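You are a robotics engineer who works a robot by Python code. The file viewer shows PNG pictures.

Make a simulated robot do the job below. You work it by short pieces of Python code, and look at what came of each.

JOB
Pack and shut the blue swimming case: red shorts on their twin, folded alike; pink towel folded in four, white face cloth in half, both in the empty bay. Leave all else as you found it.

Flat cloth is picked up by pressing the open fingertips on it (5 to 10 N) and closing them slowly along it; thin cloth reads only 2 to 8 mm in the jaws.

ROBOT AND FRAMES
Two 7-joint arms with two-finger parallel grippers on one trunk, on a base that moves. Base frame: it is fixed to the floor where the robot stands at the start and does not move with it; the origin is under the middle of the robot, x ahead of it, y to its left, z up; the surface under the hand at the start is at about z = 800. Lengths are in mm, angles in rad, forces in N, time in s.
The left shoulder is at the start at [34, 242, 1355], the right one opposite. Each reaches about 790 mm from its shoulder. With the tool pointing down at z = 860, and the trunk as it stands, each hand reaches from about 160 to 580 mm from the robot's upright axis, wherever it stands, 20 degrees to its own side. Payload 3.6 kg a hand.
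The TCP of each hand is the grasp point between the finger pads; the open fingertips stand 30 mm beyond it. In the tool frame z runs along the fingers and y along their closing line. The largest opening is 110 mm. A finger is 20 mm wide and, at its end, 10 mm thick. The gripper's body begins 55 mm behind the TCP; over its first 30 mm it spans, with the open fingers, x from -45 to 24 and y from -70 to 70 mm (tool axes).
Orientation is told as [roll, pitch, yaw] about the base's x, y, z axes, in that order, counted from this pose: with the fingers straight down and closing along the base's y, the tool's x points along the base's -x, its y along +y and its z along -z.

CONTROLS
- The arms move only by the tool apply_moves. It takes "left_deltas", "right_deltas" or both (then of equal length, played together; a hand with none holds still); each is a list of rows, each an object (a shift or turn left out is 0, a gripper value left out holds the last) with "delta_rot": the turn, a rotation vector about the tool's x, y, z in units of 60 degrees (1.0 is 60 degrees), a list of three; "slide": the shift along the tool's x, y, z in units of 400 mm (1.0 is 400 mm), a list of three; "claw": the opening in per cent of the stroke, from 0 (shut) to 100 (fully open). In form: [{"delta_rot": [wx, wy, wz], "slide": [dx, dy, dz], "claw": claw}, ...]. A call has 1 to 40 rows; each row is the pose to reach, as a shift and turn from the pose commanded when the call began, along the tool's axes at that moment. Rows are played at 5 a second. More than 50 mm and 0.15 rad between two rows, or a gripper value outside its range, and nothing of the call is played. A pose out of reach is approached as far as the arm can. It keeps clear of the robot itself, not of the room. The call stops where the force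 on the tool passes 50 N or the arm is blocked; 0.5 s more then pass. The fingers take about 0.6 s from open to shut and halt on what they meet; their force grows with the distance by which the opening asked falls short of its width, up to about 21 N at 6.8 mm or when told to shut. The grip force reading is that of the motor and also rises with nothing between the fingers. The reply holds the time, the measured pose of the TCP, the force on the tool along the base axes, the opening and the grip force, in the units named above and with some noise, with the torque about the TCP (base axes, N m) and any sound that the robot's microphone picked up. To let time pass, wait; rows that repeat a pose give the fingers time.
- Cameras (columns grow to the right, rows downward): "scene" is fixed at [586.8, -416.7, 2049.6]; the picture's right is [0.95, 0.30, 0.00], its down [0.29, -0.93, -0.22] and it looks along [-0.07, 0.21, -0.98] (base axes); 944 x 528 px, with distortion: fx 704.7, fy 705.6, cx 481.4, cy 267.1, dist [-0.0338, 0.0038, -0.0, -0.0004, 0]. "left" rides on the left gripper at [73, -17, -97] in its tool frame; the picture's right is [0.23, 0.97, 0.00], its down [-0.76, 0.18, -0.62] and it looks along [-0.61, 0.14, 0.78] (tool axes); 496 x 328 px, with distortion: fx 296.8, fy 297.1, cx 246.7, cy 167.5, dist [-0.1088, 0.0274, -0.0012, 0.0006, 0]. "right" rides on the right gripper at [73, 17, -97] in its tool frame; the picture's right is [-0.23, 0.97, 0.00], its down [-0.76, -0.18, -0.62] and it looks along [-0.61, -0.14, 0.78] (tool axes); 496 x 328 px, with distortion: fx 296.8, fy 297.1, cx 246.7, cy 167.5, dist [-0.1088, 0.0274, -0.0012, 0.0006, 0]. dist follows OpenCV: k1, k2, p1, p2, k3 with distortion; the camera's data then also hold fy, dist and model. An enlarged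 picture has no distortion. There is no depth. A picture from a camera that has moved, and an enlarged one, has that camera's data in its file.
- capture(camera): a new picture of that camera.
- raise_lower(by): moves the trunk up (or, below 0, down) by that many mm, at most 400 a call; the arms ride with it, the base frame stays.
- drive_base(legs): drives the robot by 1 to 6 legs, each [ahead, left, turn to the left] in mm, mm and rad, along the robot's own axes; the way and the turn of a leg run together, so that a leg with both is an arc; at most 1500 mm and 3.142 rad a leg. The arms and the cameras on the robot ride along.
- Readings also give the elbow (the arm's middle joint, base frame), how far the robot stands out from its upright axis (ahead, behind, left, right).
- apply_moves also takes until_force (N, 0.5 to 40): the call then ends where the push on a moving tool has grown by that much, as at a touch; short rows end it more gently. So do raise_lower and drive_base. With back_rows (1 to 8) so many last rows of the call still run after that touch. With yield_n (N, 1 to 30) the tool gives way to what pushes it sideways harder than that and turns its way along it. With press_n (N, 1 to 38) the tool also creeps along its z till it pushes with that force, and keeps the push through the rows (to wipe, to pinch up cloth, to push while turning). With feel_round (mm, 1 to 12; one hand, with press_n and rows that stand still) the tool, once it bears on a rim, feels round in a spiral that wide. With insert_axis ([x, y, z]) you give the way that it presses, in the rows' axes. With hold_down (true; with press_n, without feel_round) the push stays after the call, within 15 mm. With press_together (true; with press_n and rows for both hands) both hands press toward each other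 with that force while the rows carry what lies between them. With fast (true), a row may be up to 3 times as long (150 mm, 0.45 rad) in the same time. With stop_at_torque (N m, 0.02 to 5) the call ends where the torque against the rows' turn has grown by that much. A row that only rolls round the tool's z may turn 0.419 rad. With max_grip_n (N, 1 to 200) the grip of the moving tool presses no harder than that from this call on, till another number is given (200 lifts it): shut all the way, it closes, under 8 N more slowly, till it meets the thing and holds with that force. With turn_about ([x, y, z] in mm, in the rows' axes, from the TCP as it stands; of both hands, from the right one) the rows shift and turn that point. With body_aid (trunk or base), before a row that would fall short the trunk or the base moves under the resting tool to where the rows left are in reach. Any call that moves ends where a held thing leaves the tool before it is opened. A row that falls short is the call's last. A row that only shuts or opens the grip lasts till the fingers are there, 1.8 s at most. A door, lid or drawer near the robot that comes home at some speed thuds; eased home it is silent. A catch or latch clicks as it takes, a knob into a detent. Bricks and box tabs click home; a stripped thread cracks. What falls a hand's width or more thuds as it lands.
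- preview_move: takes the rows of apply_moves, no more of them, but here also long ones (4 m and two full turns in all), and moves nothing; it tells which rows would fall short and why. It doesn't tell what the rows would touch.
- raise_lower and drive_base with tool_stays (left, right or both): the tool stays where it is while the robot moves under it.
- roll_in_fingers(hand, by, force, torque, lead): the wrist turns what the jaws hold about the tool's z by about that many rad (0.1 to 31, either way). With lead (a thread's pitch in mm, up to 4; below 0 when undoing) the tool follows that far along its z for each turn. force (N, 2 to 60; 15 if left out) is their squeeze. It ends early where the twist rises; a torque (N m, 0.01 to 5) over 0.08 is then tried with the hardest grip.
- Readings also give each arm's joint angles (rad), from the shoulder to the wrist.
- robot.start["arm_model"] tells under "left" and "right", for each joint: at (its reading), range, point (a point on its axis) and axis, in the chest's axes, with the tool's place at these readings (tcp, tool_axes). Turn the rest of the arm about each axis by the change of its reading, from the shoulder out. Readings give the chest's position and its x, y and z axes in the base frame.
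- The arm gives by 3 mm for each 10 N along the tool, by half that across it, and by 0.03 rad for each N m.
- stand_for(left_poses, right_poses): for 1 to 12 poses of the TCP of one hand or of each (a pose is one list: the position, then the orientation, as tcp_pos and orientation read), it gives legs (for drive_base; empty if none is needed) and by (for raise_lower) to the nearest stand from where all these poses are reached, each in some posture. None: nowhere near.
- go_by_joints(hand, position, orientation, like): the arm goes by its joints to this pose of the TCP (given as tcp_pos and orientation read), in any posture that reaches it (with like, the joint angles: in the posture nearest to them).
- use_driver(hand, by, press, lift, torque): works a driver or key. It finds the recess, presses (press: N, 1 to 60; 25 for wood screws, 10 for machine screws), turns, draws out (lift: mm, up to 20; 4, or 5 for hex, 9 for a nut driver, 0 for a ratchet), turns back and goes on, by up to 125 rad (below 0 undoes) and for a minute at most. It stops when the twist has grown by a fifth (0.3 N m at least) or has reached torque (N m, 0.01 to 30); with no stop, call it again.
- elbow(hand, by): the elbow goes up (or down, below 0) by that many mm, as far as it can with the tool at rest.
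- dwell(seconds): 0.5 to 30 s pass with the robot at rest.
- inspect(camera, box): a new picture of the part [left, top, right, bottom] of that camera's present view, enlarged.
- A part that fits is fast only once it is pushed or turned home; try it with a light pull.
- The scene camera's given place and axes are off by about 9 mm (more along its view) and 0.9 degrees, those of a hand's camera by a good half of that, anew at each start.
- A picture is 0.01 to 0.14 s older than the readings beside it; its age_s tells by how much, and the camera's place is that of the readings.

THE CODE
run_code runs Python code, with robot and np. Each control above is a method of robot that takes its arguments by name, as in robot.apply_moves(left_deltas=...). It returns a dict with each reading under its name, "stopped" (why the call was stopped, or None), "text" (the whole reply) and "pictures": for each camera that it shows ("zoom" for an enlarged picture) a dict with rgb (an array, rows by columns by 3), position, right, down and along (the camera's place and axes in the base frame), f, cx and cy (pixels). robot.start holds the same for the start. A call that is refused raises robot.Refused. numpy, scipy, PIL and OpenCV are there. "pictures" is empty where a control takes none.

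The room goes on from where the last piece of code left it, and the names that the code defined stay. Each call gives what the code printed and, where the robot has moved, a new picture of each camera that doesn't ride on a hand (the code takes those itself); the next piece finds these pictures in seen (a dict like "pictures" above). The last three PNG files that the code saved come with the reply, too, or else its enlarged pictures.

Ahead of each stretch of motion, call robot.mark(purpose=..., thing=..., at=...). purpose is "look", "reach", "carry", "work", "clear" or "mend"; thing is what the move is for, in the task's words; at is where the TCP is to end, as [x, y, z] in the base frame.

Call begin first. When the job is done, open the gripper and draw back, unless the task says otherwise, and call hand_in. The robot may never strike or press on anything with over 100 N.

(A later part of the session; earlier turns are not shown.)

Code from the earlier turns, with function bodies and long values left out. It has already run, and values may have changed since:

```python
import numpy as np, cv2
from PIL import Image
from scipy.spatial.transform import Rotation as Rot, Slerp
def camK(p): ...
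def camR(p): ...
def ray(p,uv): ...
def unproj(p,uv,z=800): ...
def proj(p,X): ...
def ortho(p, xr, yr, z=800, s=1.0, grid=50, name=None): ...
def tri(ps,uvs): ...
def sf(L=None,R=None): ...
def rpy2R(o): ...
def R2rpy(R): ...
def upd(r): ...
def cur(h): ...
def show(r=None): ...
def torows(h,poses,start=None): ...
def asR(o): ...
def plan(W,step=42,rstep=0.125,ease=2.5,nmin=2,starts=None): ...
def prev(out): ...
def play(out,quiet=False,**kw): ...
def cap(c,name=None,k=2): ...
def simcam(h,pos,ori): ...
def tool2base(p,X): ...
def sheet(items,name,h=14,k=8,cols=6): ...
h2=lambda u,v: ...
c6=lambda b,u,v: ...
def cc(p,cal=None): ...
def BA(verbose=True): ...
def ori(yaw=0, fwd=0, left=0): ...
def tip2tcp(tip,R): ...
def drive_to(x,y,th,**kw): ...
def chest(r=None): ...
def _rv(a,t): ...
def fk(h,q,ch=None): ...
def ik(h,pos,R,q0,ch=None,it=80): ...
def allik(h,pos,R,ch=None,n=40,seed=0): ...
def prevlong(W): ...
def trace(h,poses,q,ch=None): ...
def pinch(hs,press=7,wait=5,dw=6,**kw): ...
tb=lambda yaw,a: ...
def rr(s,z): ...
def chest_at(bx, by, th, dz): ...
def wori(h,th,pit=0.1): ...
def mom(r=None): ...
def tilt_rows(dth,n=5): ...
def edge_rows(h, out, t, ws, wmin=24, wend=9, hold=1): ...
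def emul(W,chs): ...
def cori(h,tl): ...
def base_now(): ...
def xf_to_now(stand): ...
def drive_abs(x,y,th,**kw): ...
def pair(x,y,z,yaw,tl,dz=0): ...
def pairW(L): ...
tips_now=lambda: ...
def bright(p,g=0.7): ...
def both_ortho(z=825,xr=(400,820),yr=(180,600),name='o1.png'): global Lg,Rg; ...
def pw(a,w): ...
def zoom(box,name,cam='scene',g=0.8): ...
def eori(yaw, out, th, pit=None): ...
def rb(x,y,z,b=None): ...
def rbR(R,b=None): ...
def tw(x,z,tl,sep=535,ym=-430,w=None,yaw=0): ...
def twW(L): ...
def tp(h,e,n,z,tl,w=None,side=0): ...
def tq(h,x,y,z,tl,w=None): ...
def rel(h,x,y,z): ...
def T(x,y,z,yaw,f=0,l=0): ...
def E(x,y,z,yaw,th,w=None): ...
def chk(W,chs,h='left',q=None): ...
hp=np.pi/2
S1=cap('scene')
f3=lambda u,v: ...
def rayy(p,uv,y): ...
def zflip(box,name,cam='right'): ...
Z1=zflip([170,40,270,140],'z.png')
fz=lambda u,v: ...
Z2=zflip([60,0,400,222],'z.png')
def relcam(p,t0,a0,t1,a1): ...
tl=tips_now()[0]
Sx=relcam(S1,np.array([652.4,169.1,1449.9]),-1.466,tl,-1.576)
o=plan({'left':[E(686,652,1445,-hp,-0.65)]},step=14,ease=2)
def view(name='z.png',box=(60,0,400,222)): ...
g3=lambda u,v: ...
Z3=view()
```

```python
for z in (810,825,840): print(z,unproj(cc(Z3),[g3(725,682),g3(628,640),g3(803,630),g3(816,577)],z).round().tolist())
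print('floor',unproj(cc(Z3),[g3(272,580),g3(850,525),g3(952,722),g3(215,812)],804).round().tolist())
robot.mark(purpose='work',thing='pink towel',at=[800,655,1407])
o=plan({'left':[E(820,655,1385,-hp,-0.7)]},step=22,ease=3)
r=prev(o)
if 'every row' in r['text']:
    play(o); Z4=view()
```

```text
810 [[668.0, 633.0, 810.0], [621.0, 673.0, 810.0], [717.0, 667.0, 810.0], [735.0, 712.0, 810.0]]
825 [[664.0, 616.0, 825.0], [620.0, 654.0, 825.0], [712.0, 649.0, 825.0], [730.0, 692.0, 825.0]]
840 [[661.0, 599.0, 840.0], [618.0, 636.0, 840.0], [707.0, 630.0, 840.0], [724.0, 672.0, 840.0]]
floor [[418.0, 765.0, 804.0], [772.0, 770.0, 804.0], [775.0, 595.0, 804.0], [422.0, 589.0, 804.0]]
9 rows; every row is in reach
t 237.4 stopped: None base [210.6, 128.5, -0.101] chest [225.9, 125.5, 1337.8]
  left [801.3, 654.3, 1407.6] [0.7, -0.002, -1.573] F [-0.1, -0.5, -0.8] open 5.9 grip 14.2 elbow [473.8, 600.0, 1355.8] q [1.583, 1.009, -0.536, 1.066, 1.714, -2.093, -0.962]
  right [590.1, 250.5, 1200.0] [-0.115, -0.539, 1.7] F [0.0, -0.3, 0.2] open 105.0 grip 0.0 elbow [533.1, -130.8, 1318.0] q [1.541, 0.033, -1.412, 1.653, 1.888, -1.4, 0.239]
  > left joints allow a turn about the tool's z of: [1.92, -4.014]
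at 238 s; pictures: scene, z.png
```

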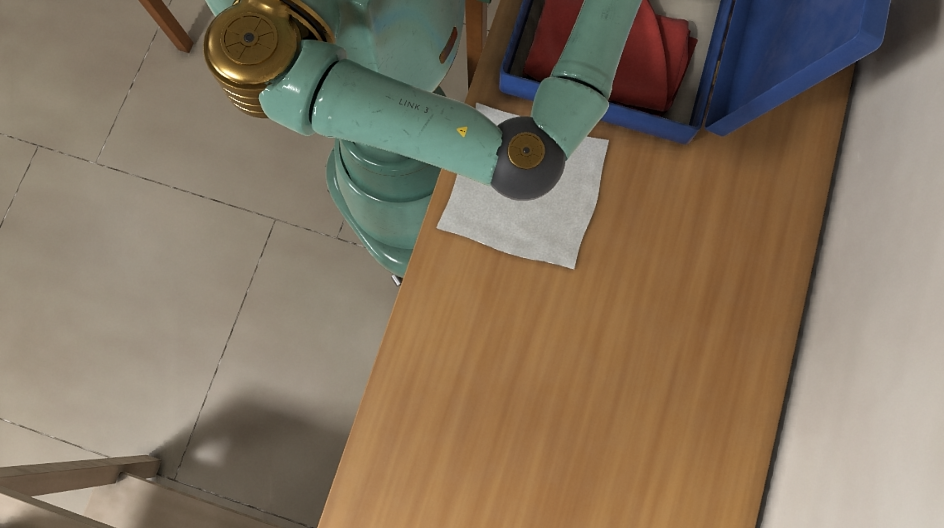

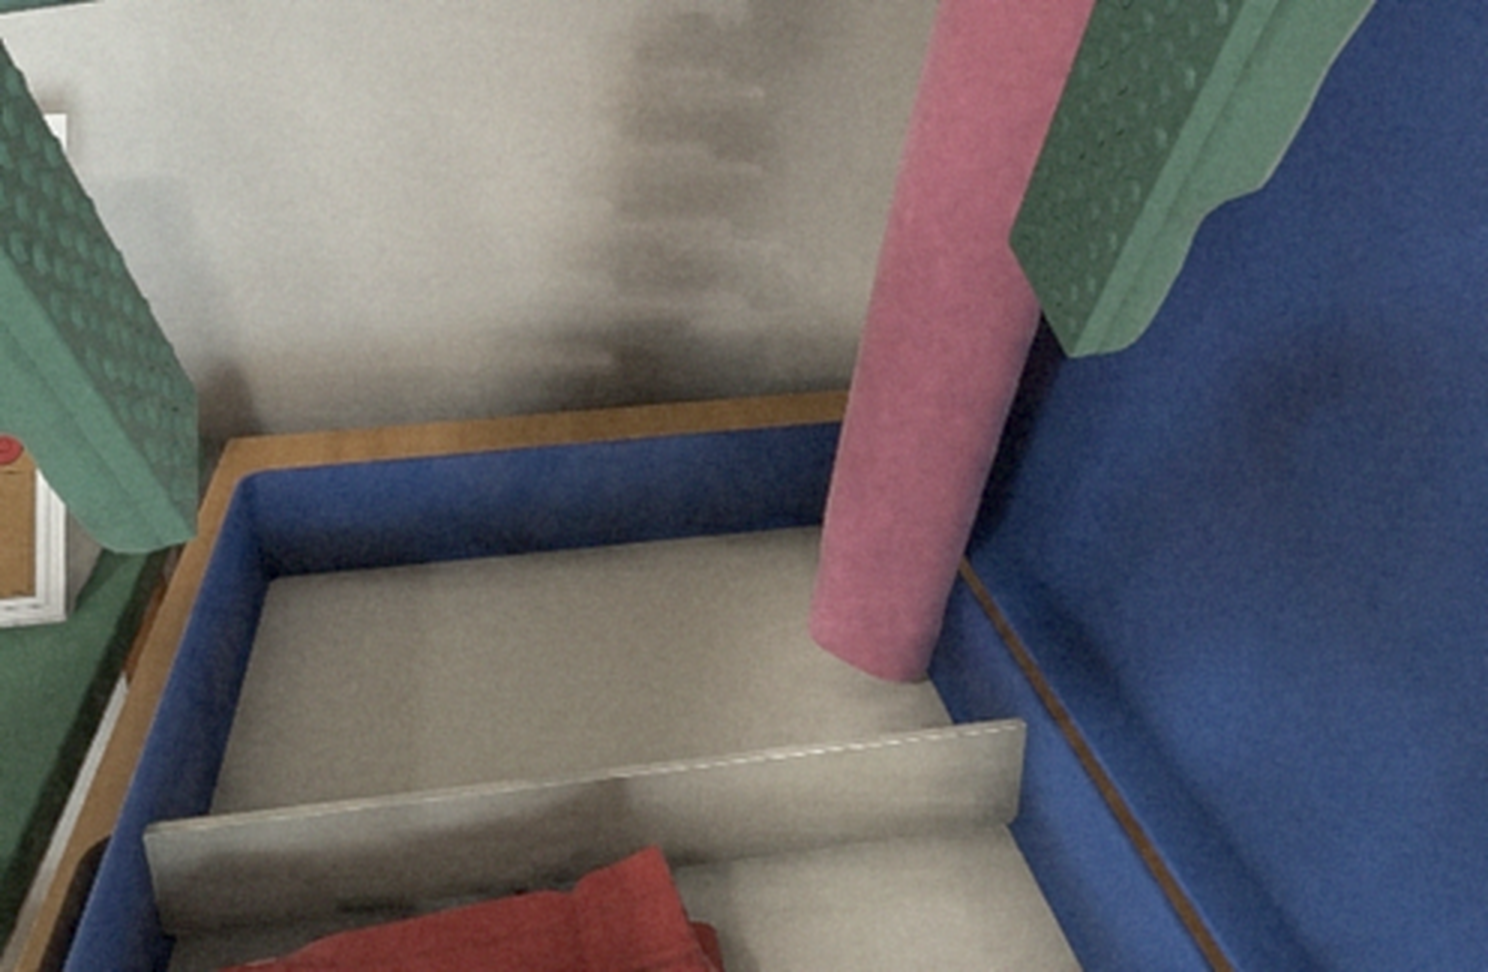

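```python
for z in (820,845): print(z,unproj(cc(Z4),[g3(905,682),g3(812,635),g3(925,675)],z).round().tolist())
robot.mark(purpose='work',thing='pink towel',at=[800,655,1365])
r=upd(robot.raise_lower(by=-42)); show(); print(tips_now())
Z5=view()
print(unproj(cc(Z5),[g3(905,682)],804).round())
```

```text
820 [[755.0, 608.0, 820.0], [718.0, 649.0, 820.0], [767.0, 611.0, 820.0]]
845 [[745.0, 580.0, 845.0], [710.0, 619.0, 845.0], [755.0, 583.0, 845.0]]
t 239.0 stopped: None base [210.6, 128.5, -0.101] chest [232.7, 124.7, 1296.4]
  left [800.5, 655.0, 1366.7] [0.7, -0.002, -1.571] F [0.1, -0.4, -1.0] open 5.9 grip 14.6 elbow [478.9, 602.0, 1308.9] q [1.571, 1.018, -0.482, 1.103, 1.724, -2.135, -0.934]
  right [589.6, 250.4, 1158.3] [-0.117, -0.539, 1.7] F [-0.2, -0.2, 0.0] open 105.0 grip 0.1 elbow [541.0, -134.1, 1287.1] q [1.6, 0.04, -1.452, 1.681, 1.892, -1.349, 0.251]
[array([ 819.8,  655. , 1343.8]), array([ 591.1,  266. , 1132.7])]
[[744. 578. 804.]]
at 239 s; pictures: scene, z.png
```

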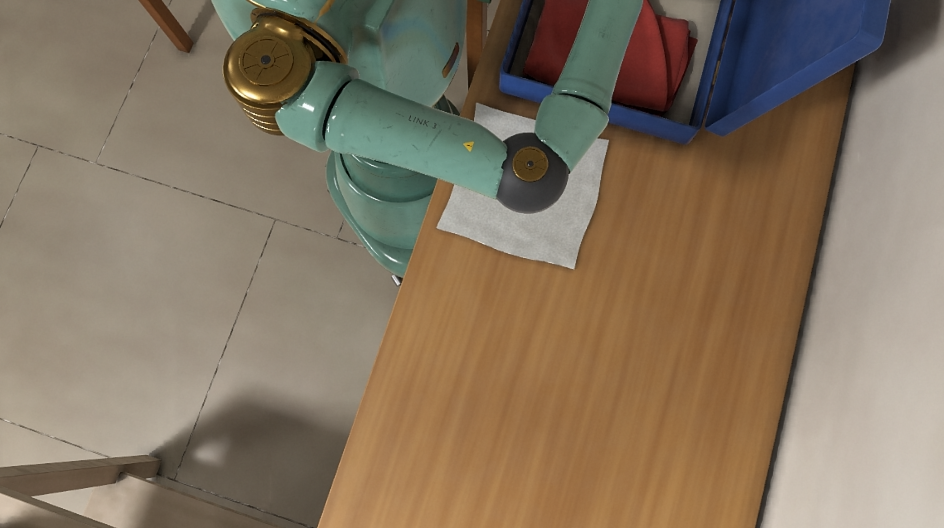

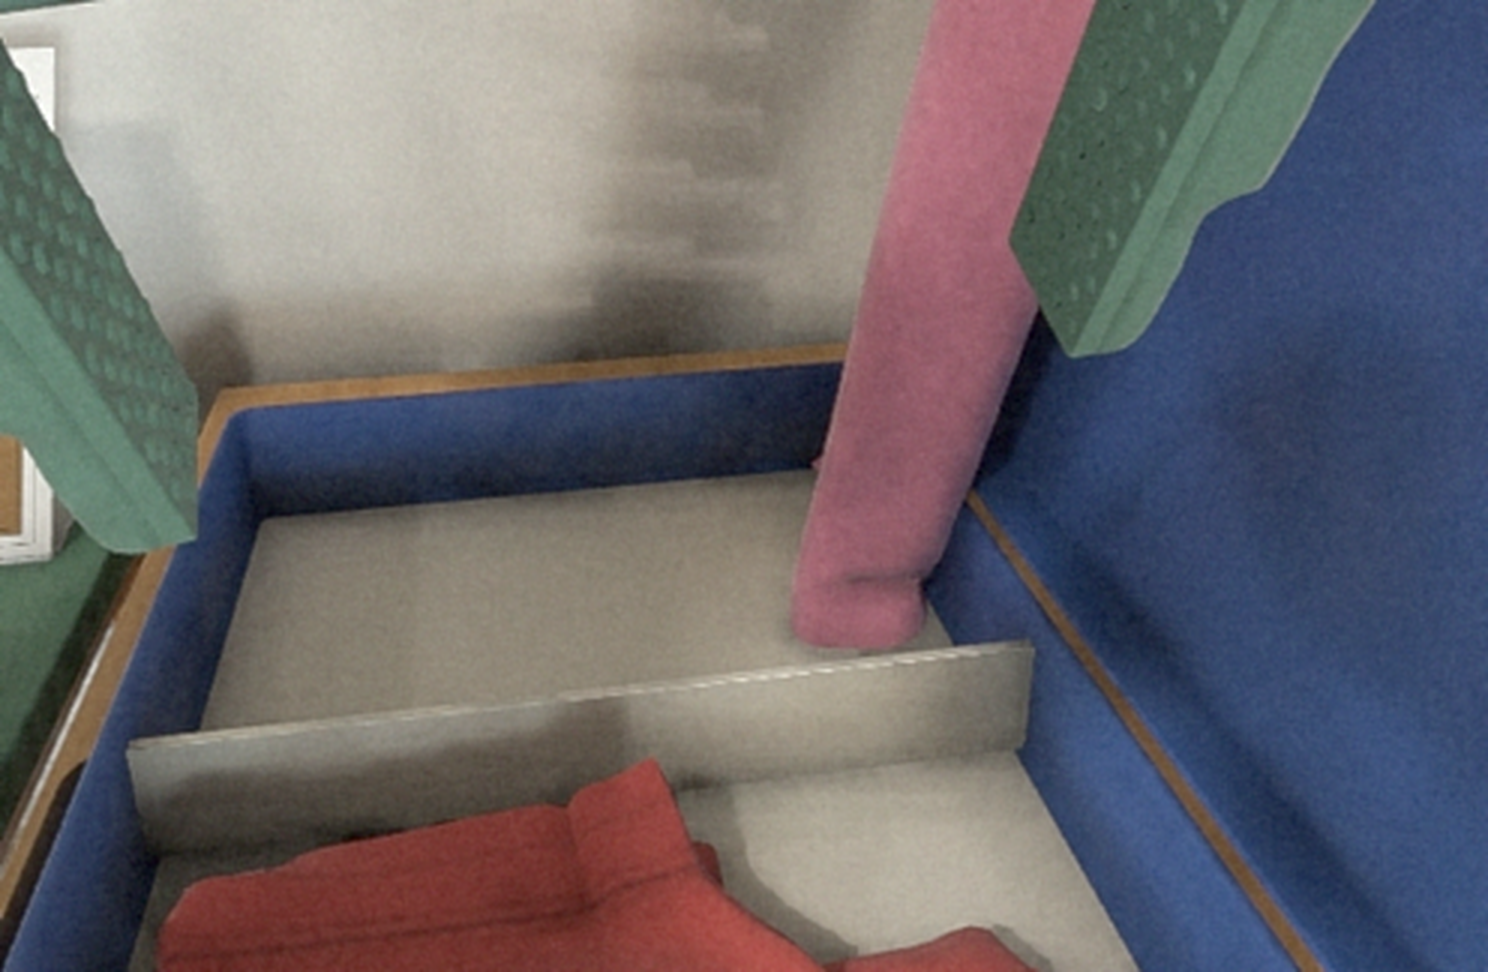

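```python
Z6=view('z.png',(170,55,275,125))
print(unproj(cc(Z5),[g3(795,632),g3(830,647),g3(900,645),g3(924,620),g3(815,463)],806).round().tolist())
```

```text
[[701.0, 618.0, 806.0], [715.0, 605.0, 806.0], [749.0, 601.0, 806.0], [767.0, 618.0, 806.0], [750.0, 773.0, 806.0]]
at 241 s; pictures: z.png
```

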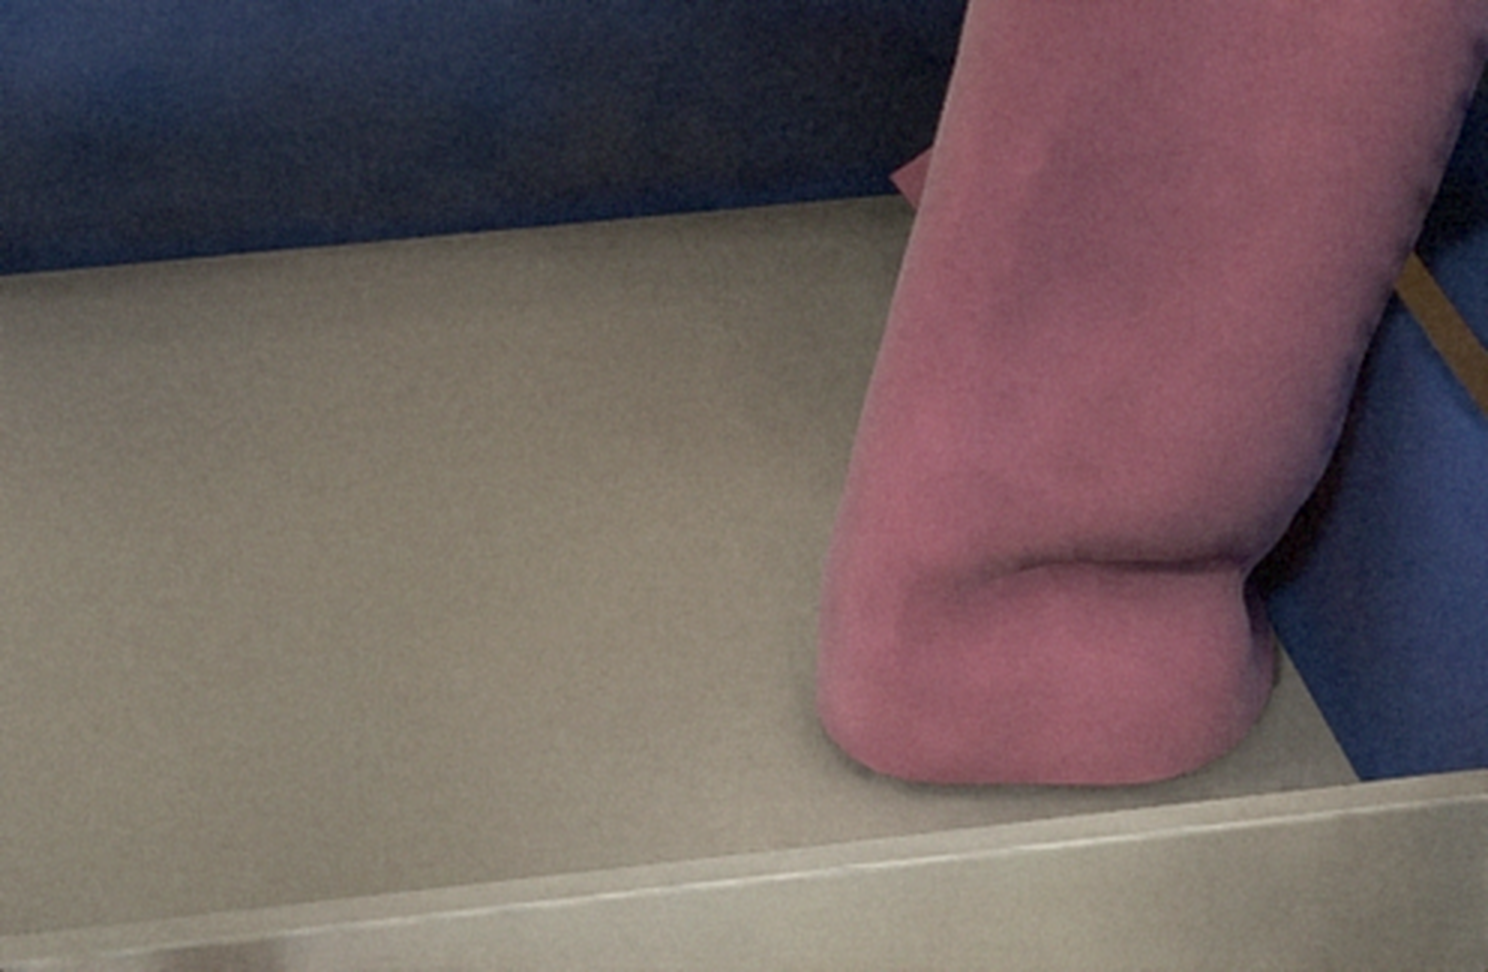

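```python
W=[E(740,658,1348,-hp,-0.6),E(650,662,1330,-hp,-0.45),E(560,664,1248,-hp,-0.2),E(520,664,1195,-hp,-0.05)]
W2=[E(485,664,1150,-hp,0.08),E(455,664,1100,-hp,0.2),E(560,664,1040,-hp,0.1),E(650,664,950,-hp,0),E(700,664,865,-hp,-0.1),E(690,664,825,-hp,-0.1)]
prevlong({'left':[w[:2] for w in W+W2]})
robot.mark(purpose='work',thing='pink towel',at=W[-1][0].round().tolist())
o=plan({'left':W},step=24,ease=3)
r=prev(o)
if 'every row' in r['text']:
    play(o); Z7=view(); Lg=cap('left','h.png')
```

```text
every row is in reach
17 rows; every row is in reach
t 244.6 stopped: None base [210.6, 128.5, -0.101] chest [232.6, 124.8, 1296.8]
  left [519.1, 664.7, 1224.0] [0.052, 0.005, -1.574] F [0.1, -0.3, -0.4] open 5.7 grip 14.1 elbow [235.3, 673.1, 1319.0] q [1.504, 1.895, -1.091, 1.897, 2.578, -2.328, -0.578]
  right [590.1, 250.8, 1157.8] [-0.115, -0.537, 1.7] F [0.0, 0.1, 0.0] open 105.0 grip 0.0 elbow [540.0, -132.9, 1287.0] q [1.597, 0.04, -1.454, 1.679, 1.89, -1.347, 0.25]
  > left joints allow a turn about the tool's z of: [2.793, -4.538]
at 246 s; pictures: scene, z.png, h.png
```

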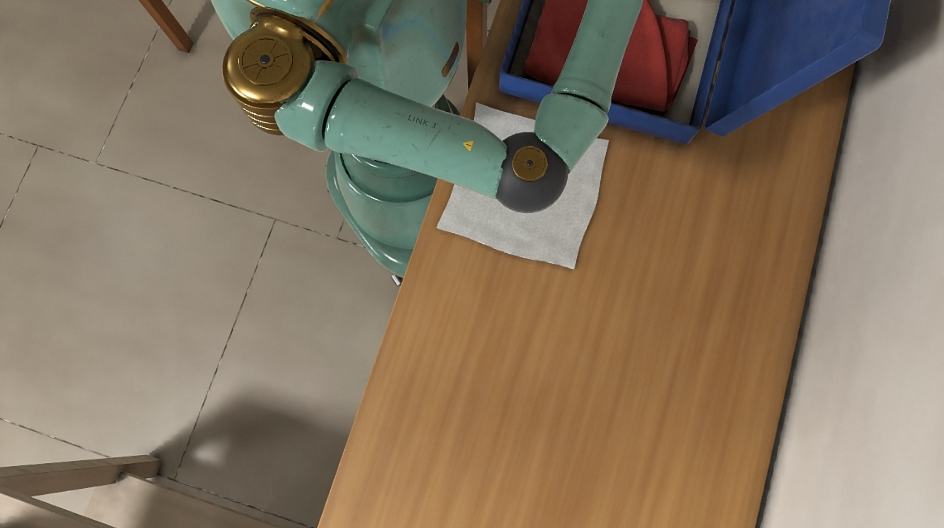

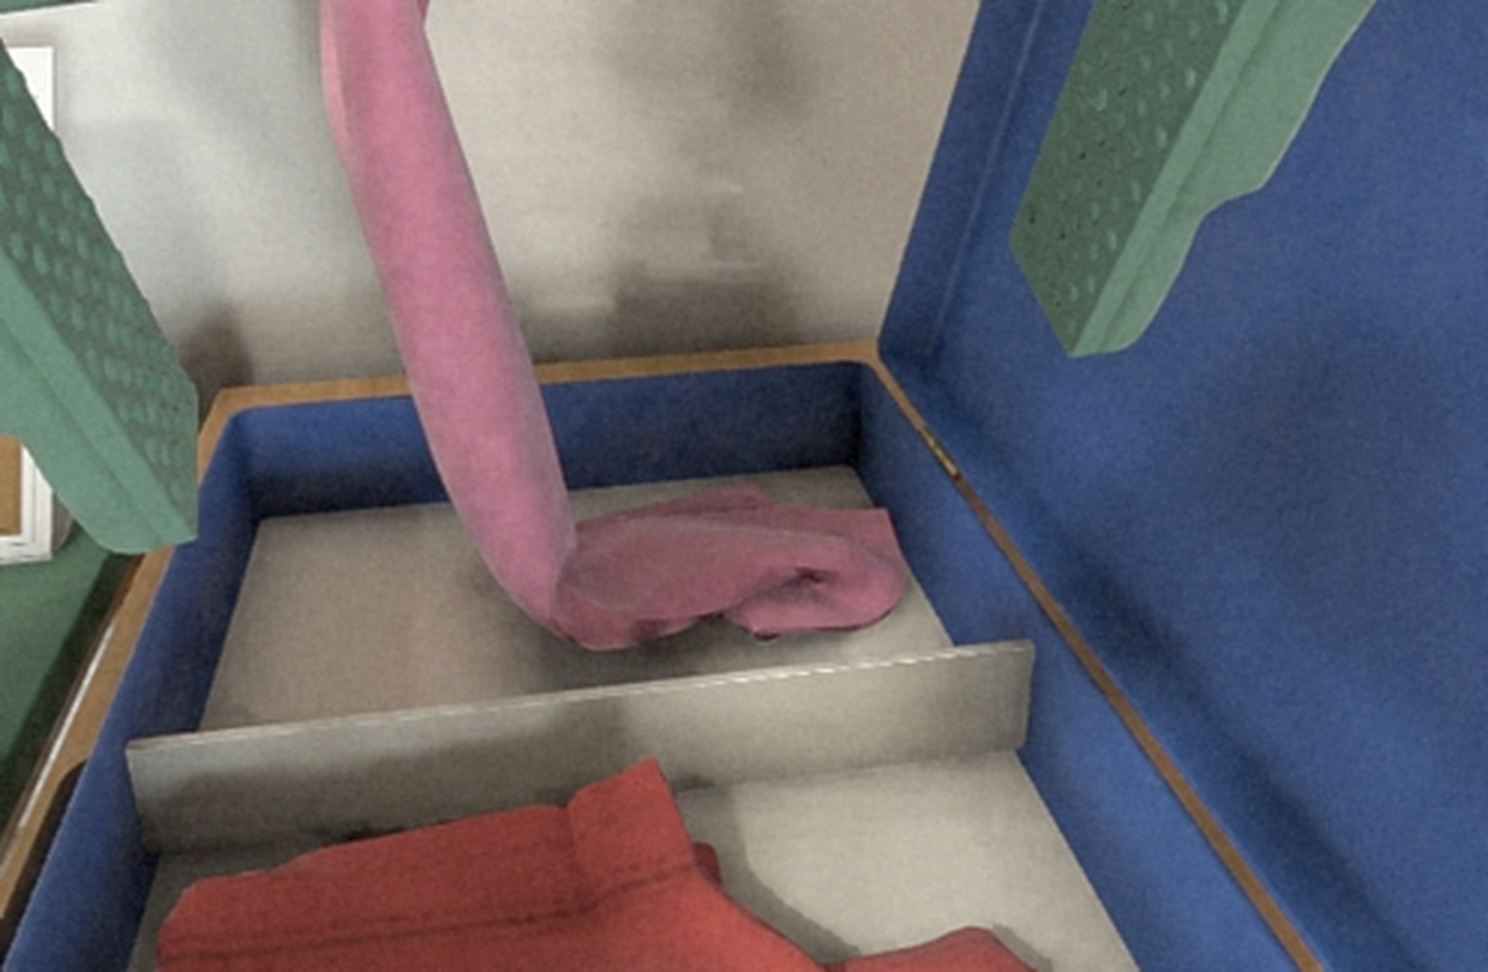

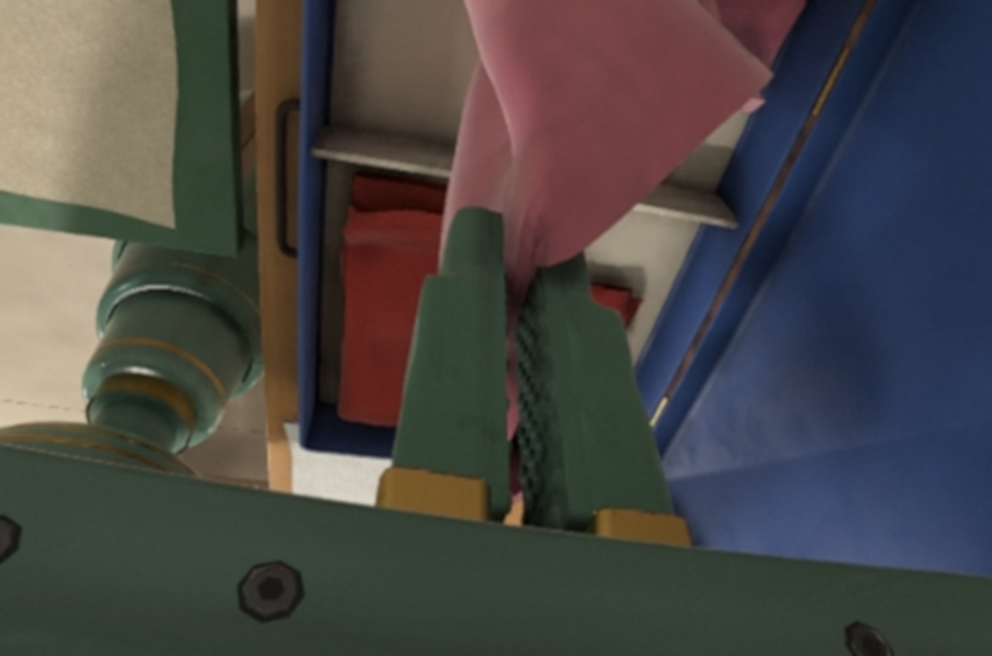

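```python
Z8=view('z.png',(175,55,300,137))
ortho(bright(cc(Z7)),(400,800),(520,800),z=810,s=3,grid=20,name='o1.png')
```

```text
at 246 s; pictures: z.png, o1.png
```

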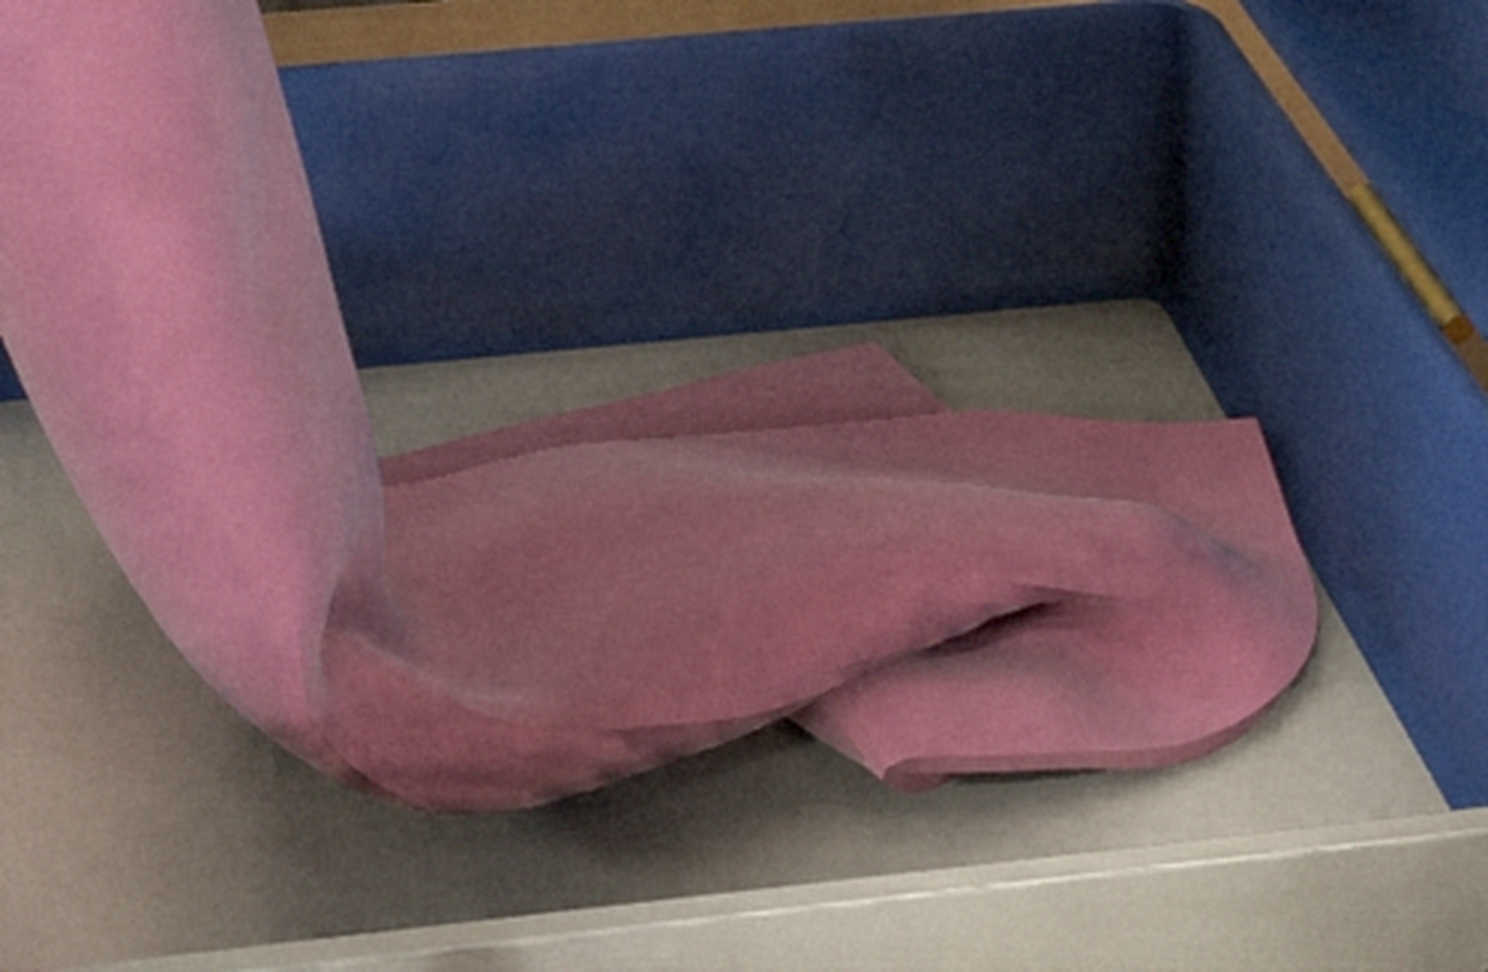

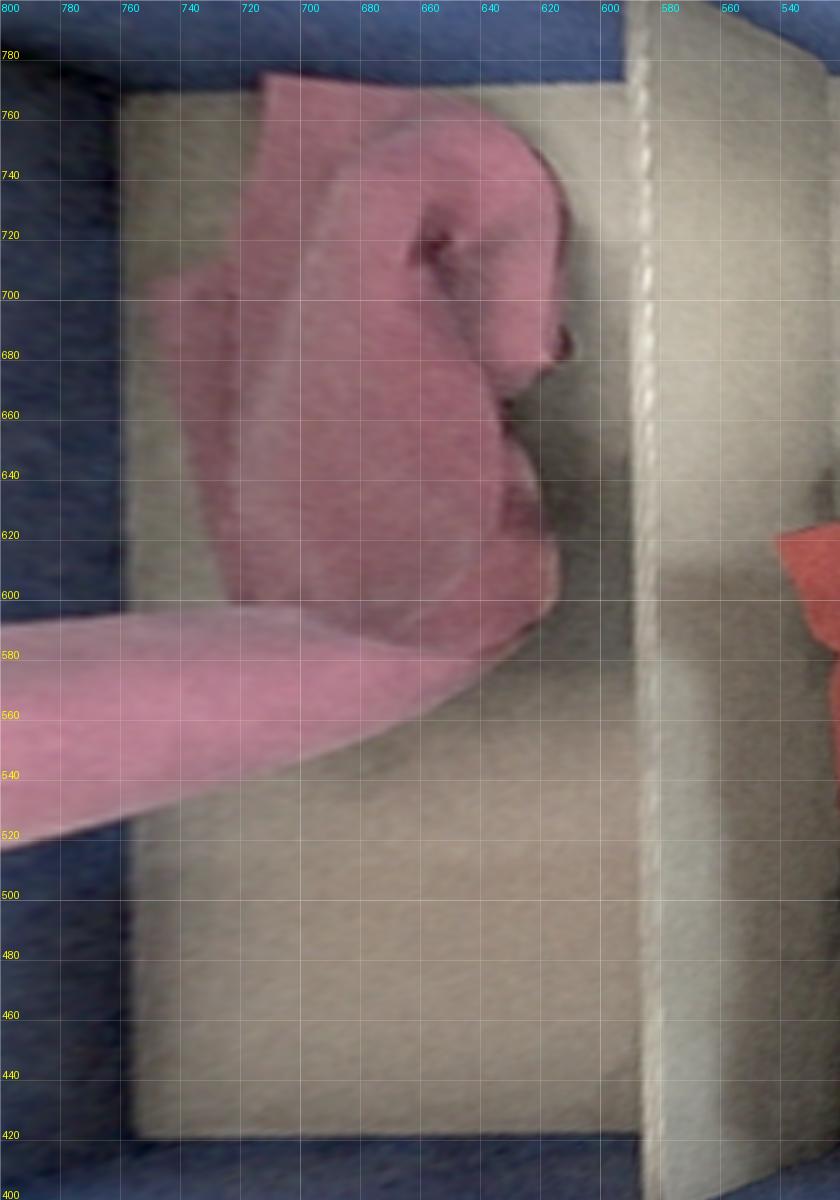

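```python
# divider top edge ends: left picture (2x) and right view (Z7, flipped 3x)
for a,b in [((313,151),(130,744)),((737,225),(1032,644))]:
    print(tri([cc(Lg),cc(Z7)],[h2(*a),g3(*b)]))
print(unproj(cc(Lg),[h2(313,151),h2(737,225)],865).round(), unproj(cc(Z7),[g3(130,744),g3(1032,644)],865).round())
print(unproj(cc(Lg),[h2(330,127),h2(718,188)],804).round())
```

```text
(array([417.3, 532.1, 854.2]), [np.float64(1.4287662345975247), np.float64(1.4287662345975762)])
(array([785.2, 538.4, 853. ]), [np.float64(0.5577208498603453), np.float64(0.5577208498607708)])
[[421. 537. 865.]
 [778. 543. 865.]] [[421. 520. 865.]
 [777. 524. 865.]]
[[423. 535. 804.]
 [780. 550. 804.]]
at 246 s; pictures: none, as the robot has not moved
```

```python
W=[E(590,658,1280,-hp+0.1,-0.3),E(650,645,1355,-hp+0.35,-0.55),E(675,636,1392,-hp+0.5,-0.65)]
robot.mark(purpose='mend',thing='pink towel',at=W[-1][0].round().tolist())
o=plan({'left':W},step=28,ease=3)
r=prev(o)
if 'every row' in r['text']:
    play(o)
```

```text
11 rows; every row is in reach
t 248.2 stopped: None base [210.6, 128.5, -0.101] chest [233.2, 124.9, 1295.6]
  left [659.5, 628.1, 1415.9] [0.646, 0.0, -1.071] F [-0.1, -0.6, -1.1] open 5.7 grip 14.1 elbow [396.9, 649.0, 1341.1] q [1.944, 1.323, -0.958, 1.676, 2.377, -2.756, 0.309]
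  right [590.1, 250.8, 1158.0] [-0.115, -0.537, 1.7] F [-0.2, 0.0, 0.2] open 105.0 grip 0.1 elbow [541.0, -133.0, 1286.9] q [1.604, 0.04, -1.454, 1.679, 1.895, -1.346, 0.251]
  > left joints allow a turn about the tool's z of: [3.316, -2.793]
at 248 s; pictures: scene
```

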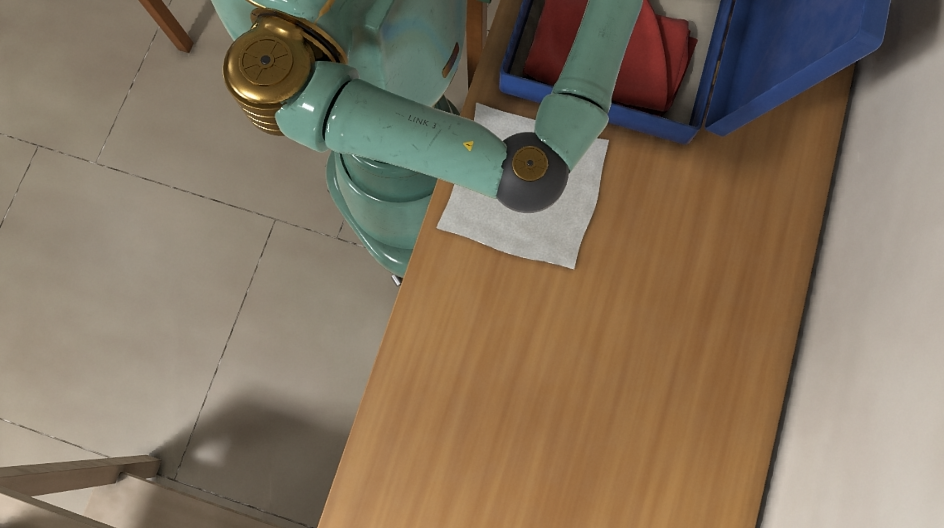

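```python
Z9=view('z.png',(150,40,300,138)); Z10=view('z2.png'); Lg=cap('left','h.png'); print(tips_now())
```

```text
[array([ 675.4,  636.8, 1391.9]), array([ 591.5,  266.4, 1132.4])]
at 251 s; pictures: z.png, z2.png, h.png
```

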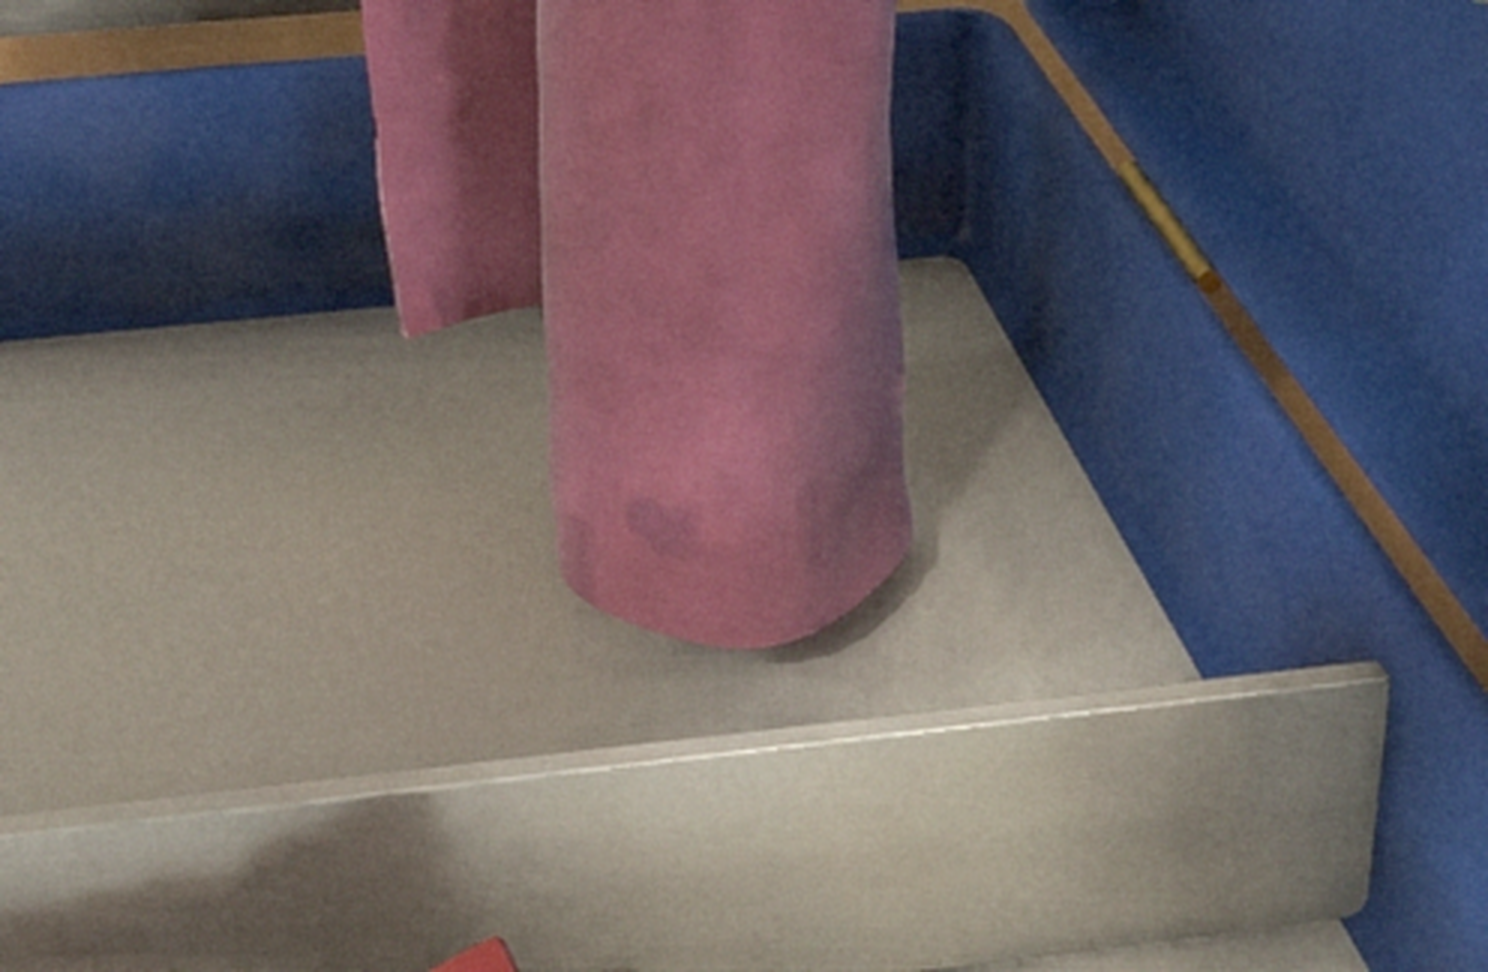

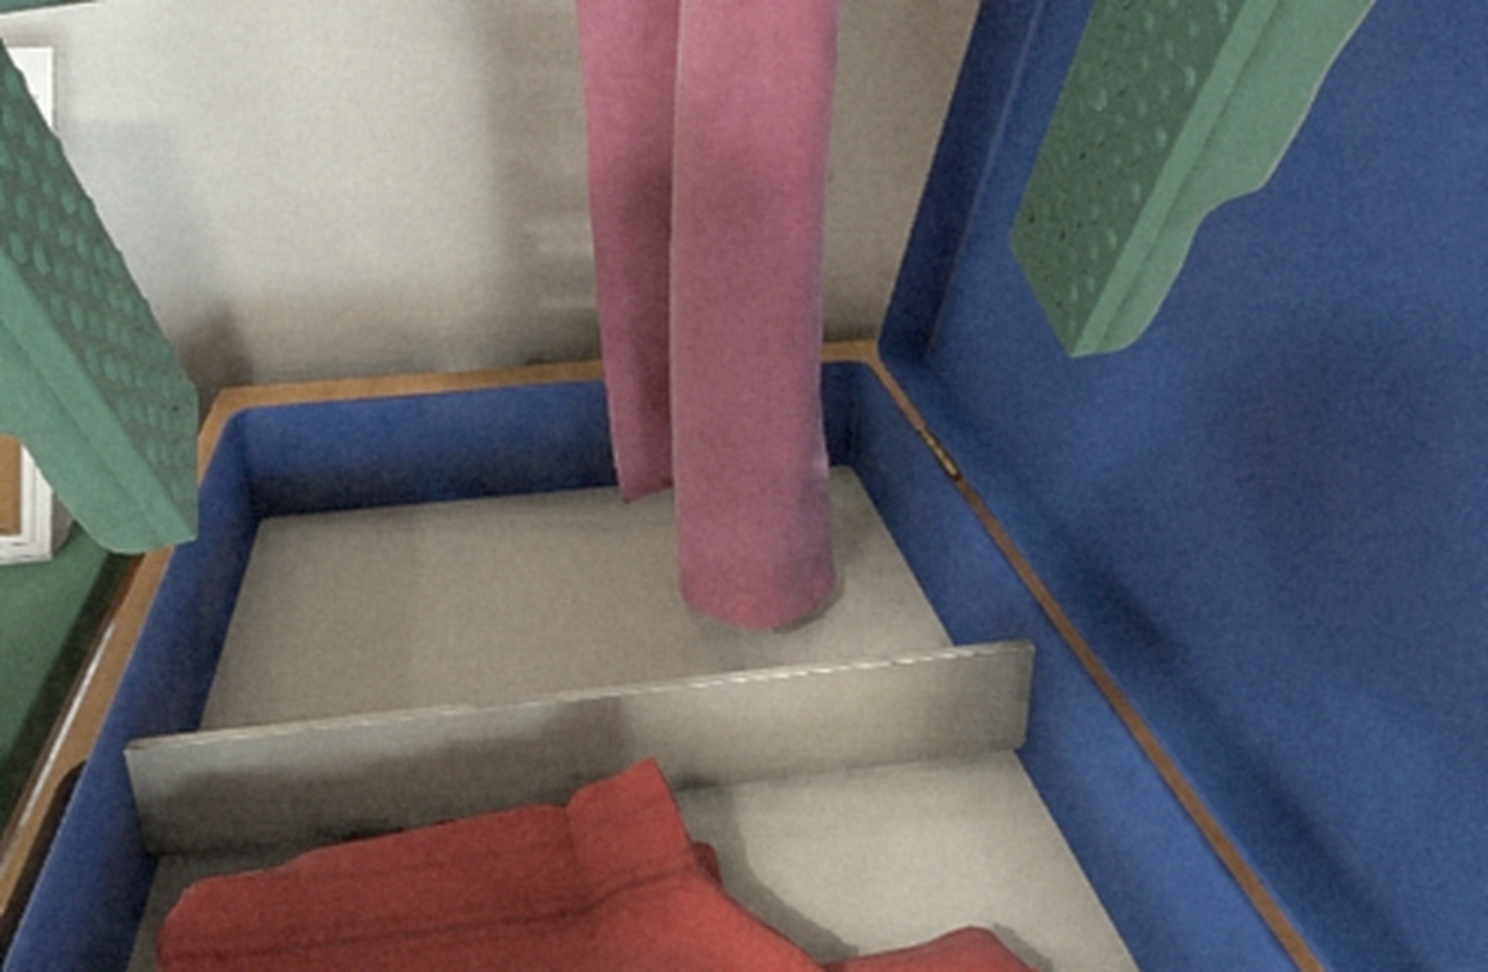

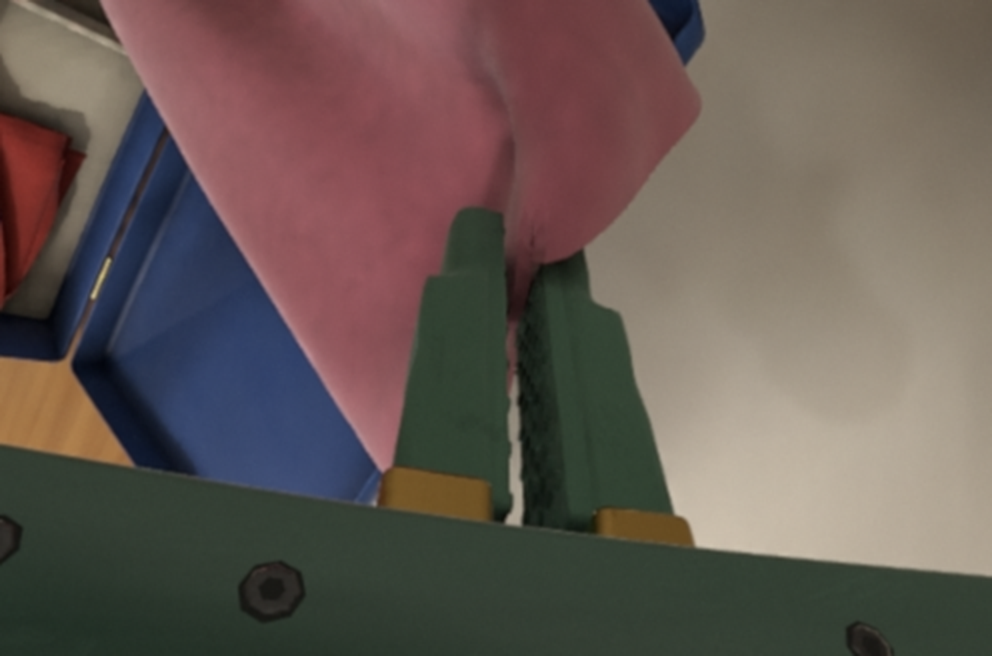

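```python
robot.mark(purpose='mend',thing='pink towel',at=[590,55,1516])
r=upd(robot.raise_lower(by=100)); show(); print(tips_now())
Z11=view('z.png')
```

```text
t 253.4 stopped: None base [210.6, 128.5, -0.101] chest [218.0, 126.5, 1394.8]
  left [660.3, 628.0, 1514.6] [0.651, -0.002, -1.072] F [0.2, -0.2, -0.6] open 5.7 grip 13.8 elbow [381.9, 648.0, 1449.1] q [2.016, 1.311, -1.127, 1.637, 2.243, -2.581, 0.168]
  right [590.7, 250.5, 1256.9] [-0.115, -0.537, 1.7] F [-0.3, -0.5, 0.2] open 105.0 grip 0.1 elbow [526.0, -131.1, 1389.1] q [1.567, 0.038, -1.461, 1.623, 1.92, -1.335, 0.187]
[array([ 676.3,  636.7, 1490.7]), array([ 592.1,  266.1, 1231.3])]
at 254 s; pictures: scene, z.png
```

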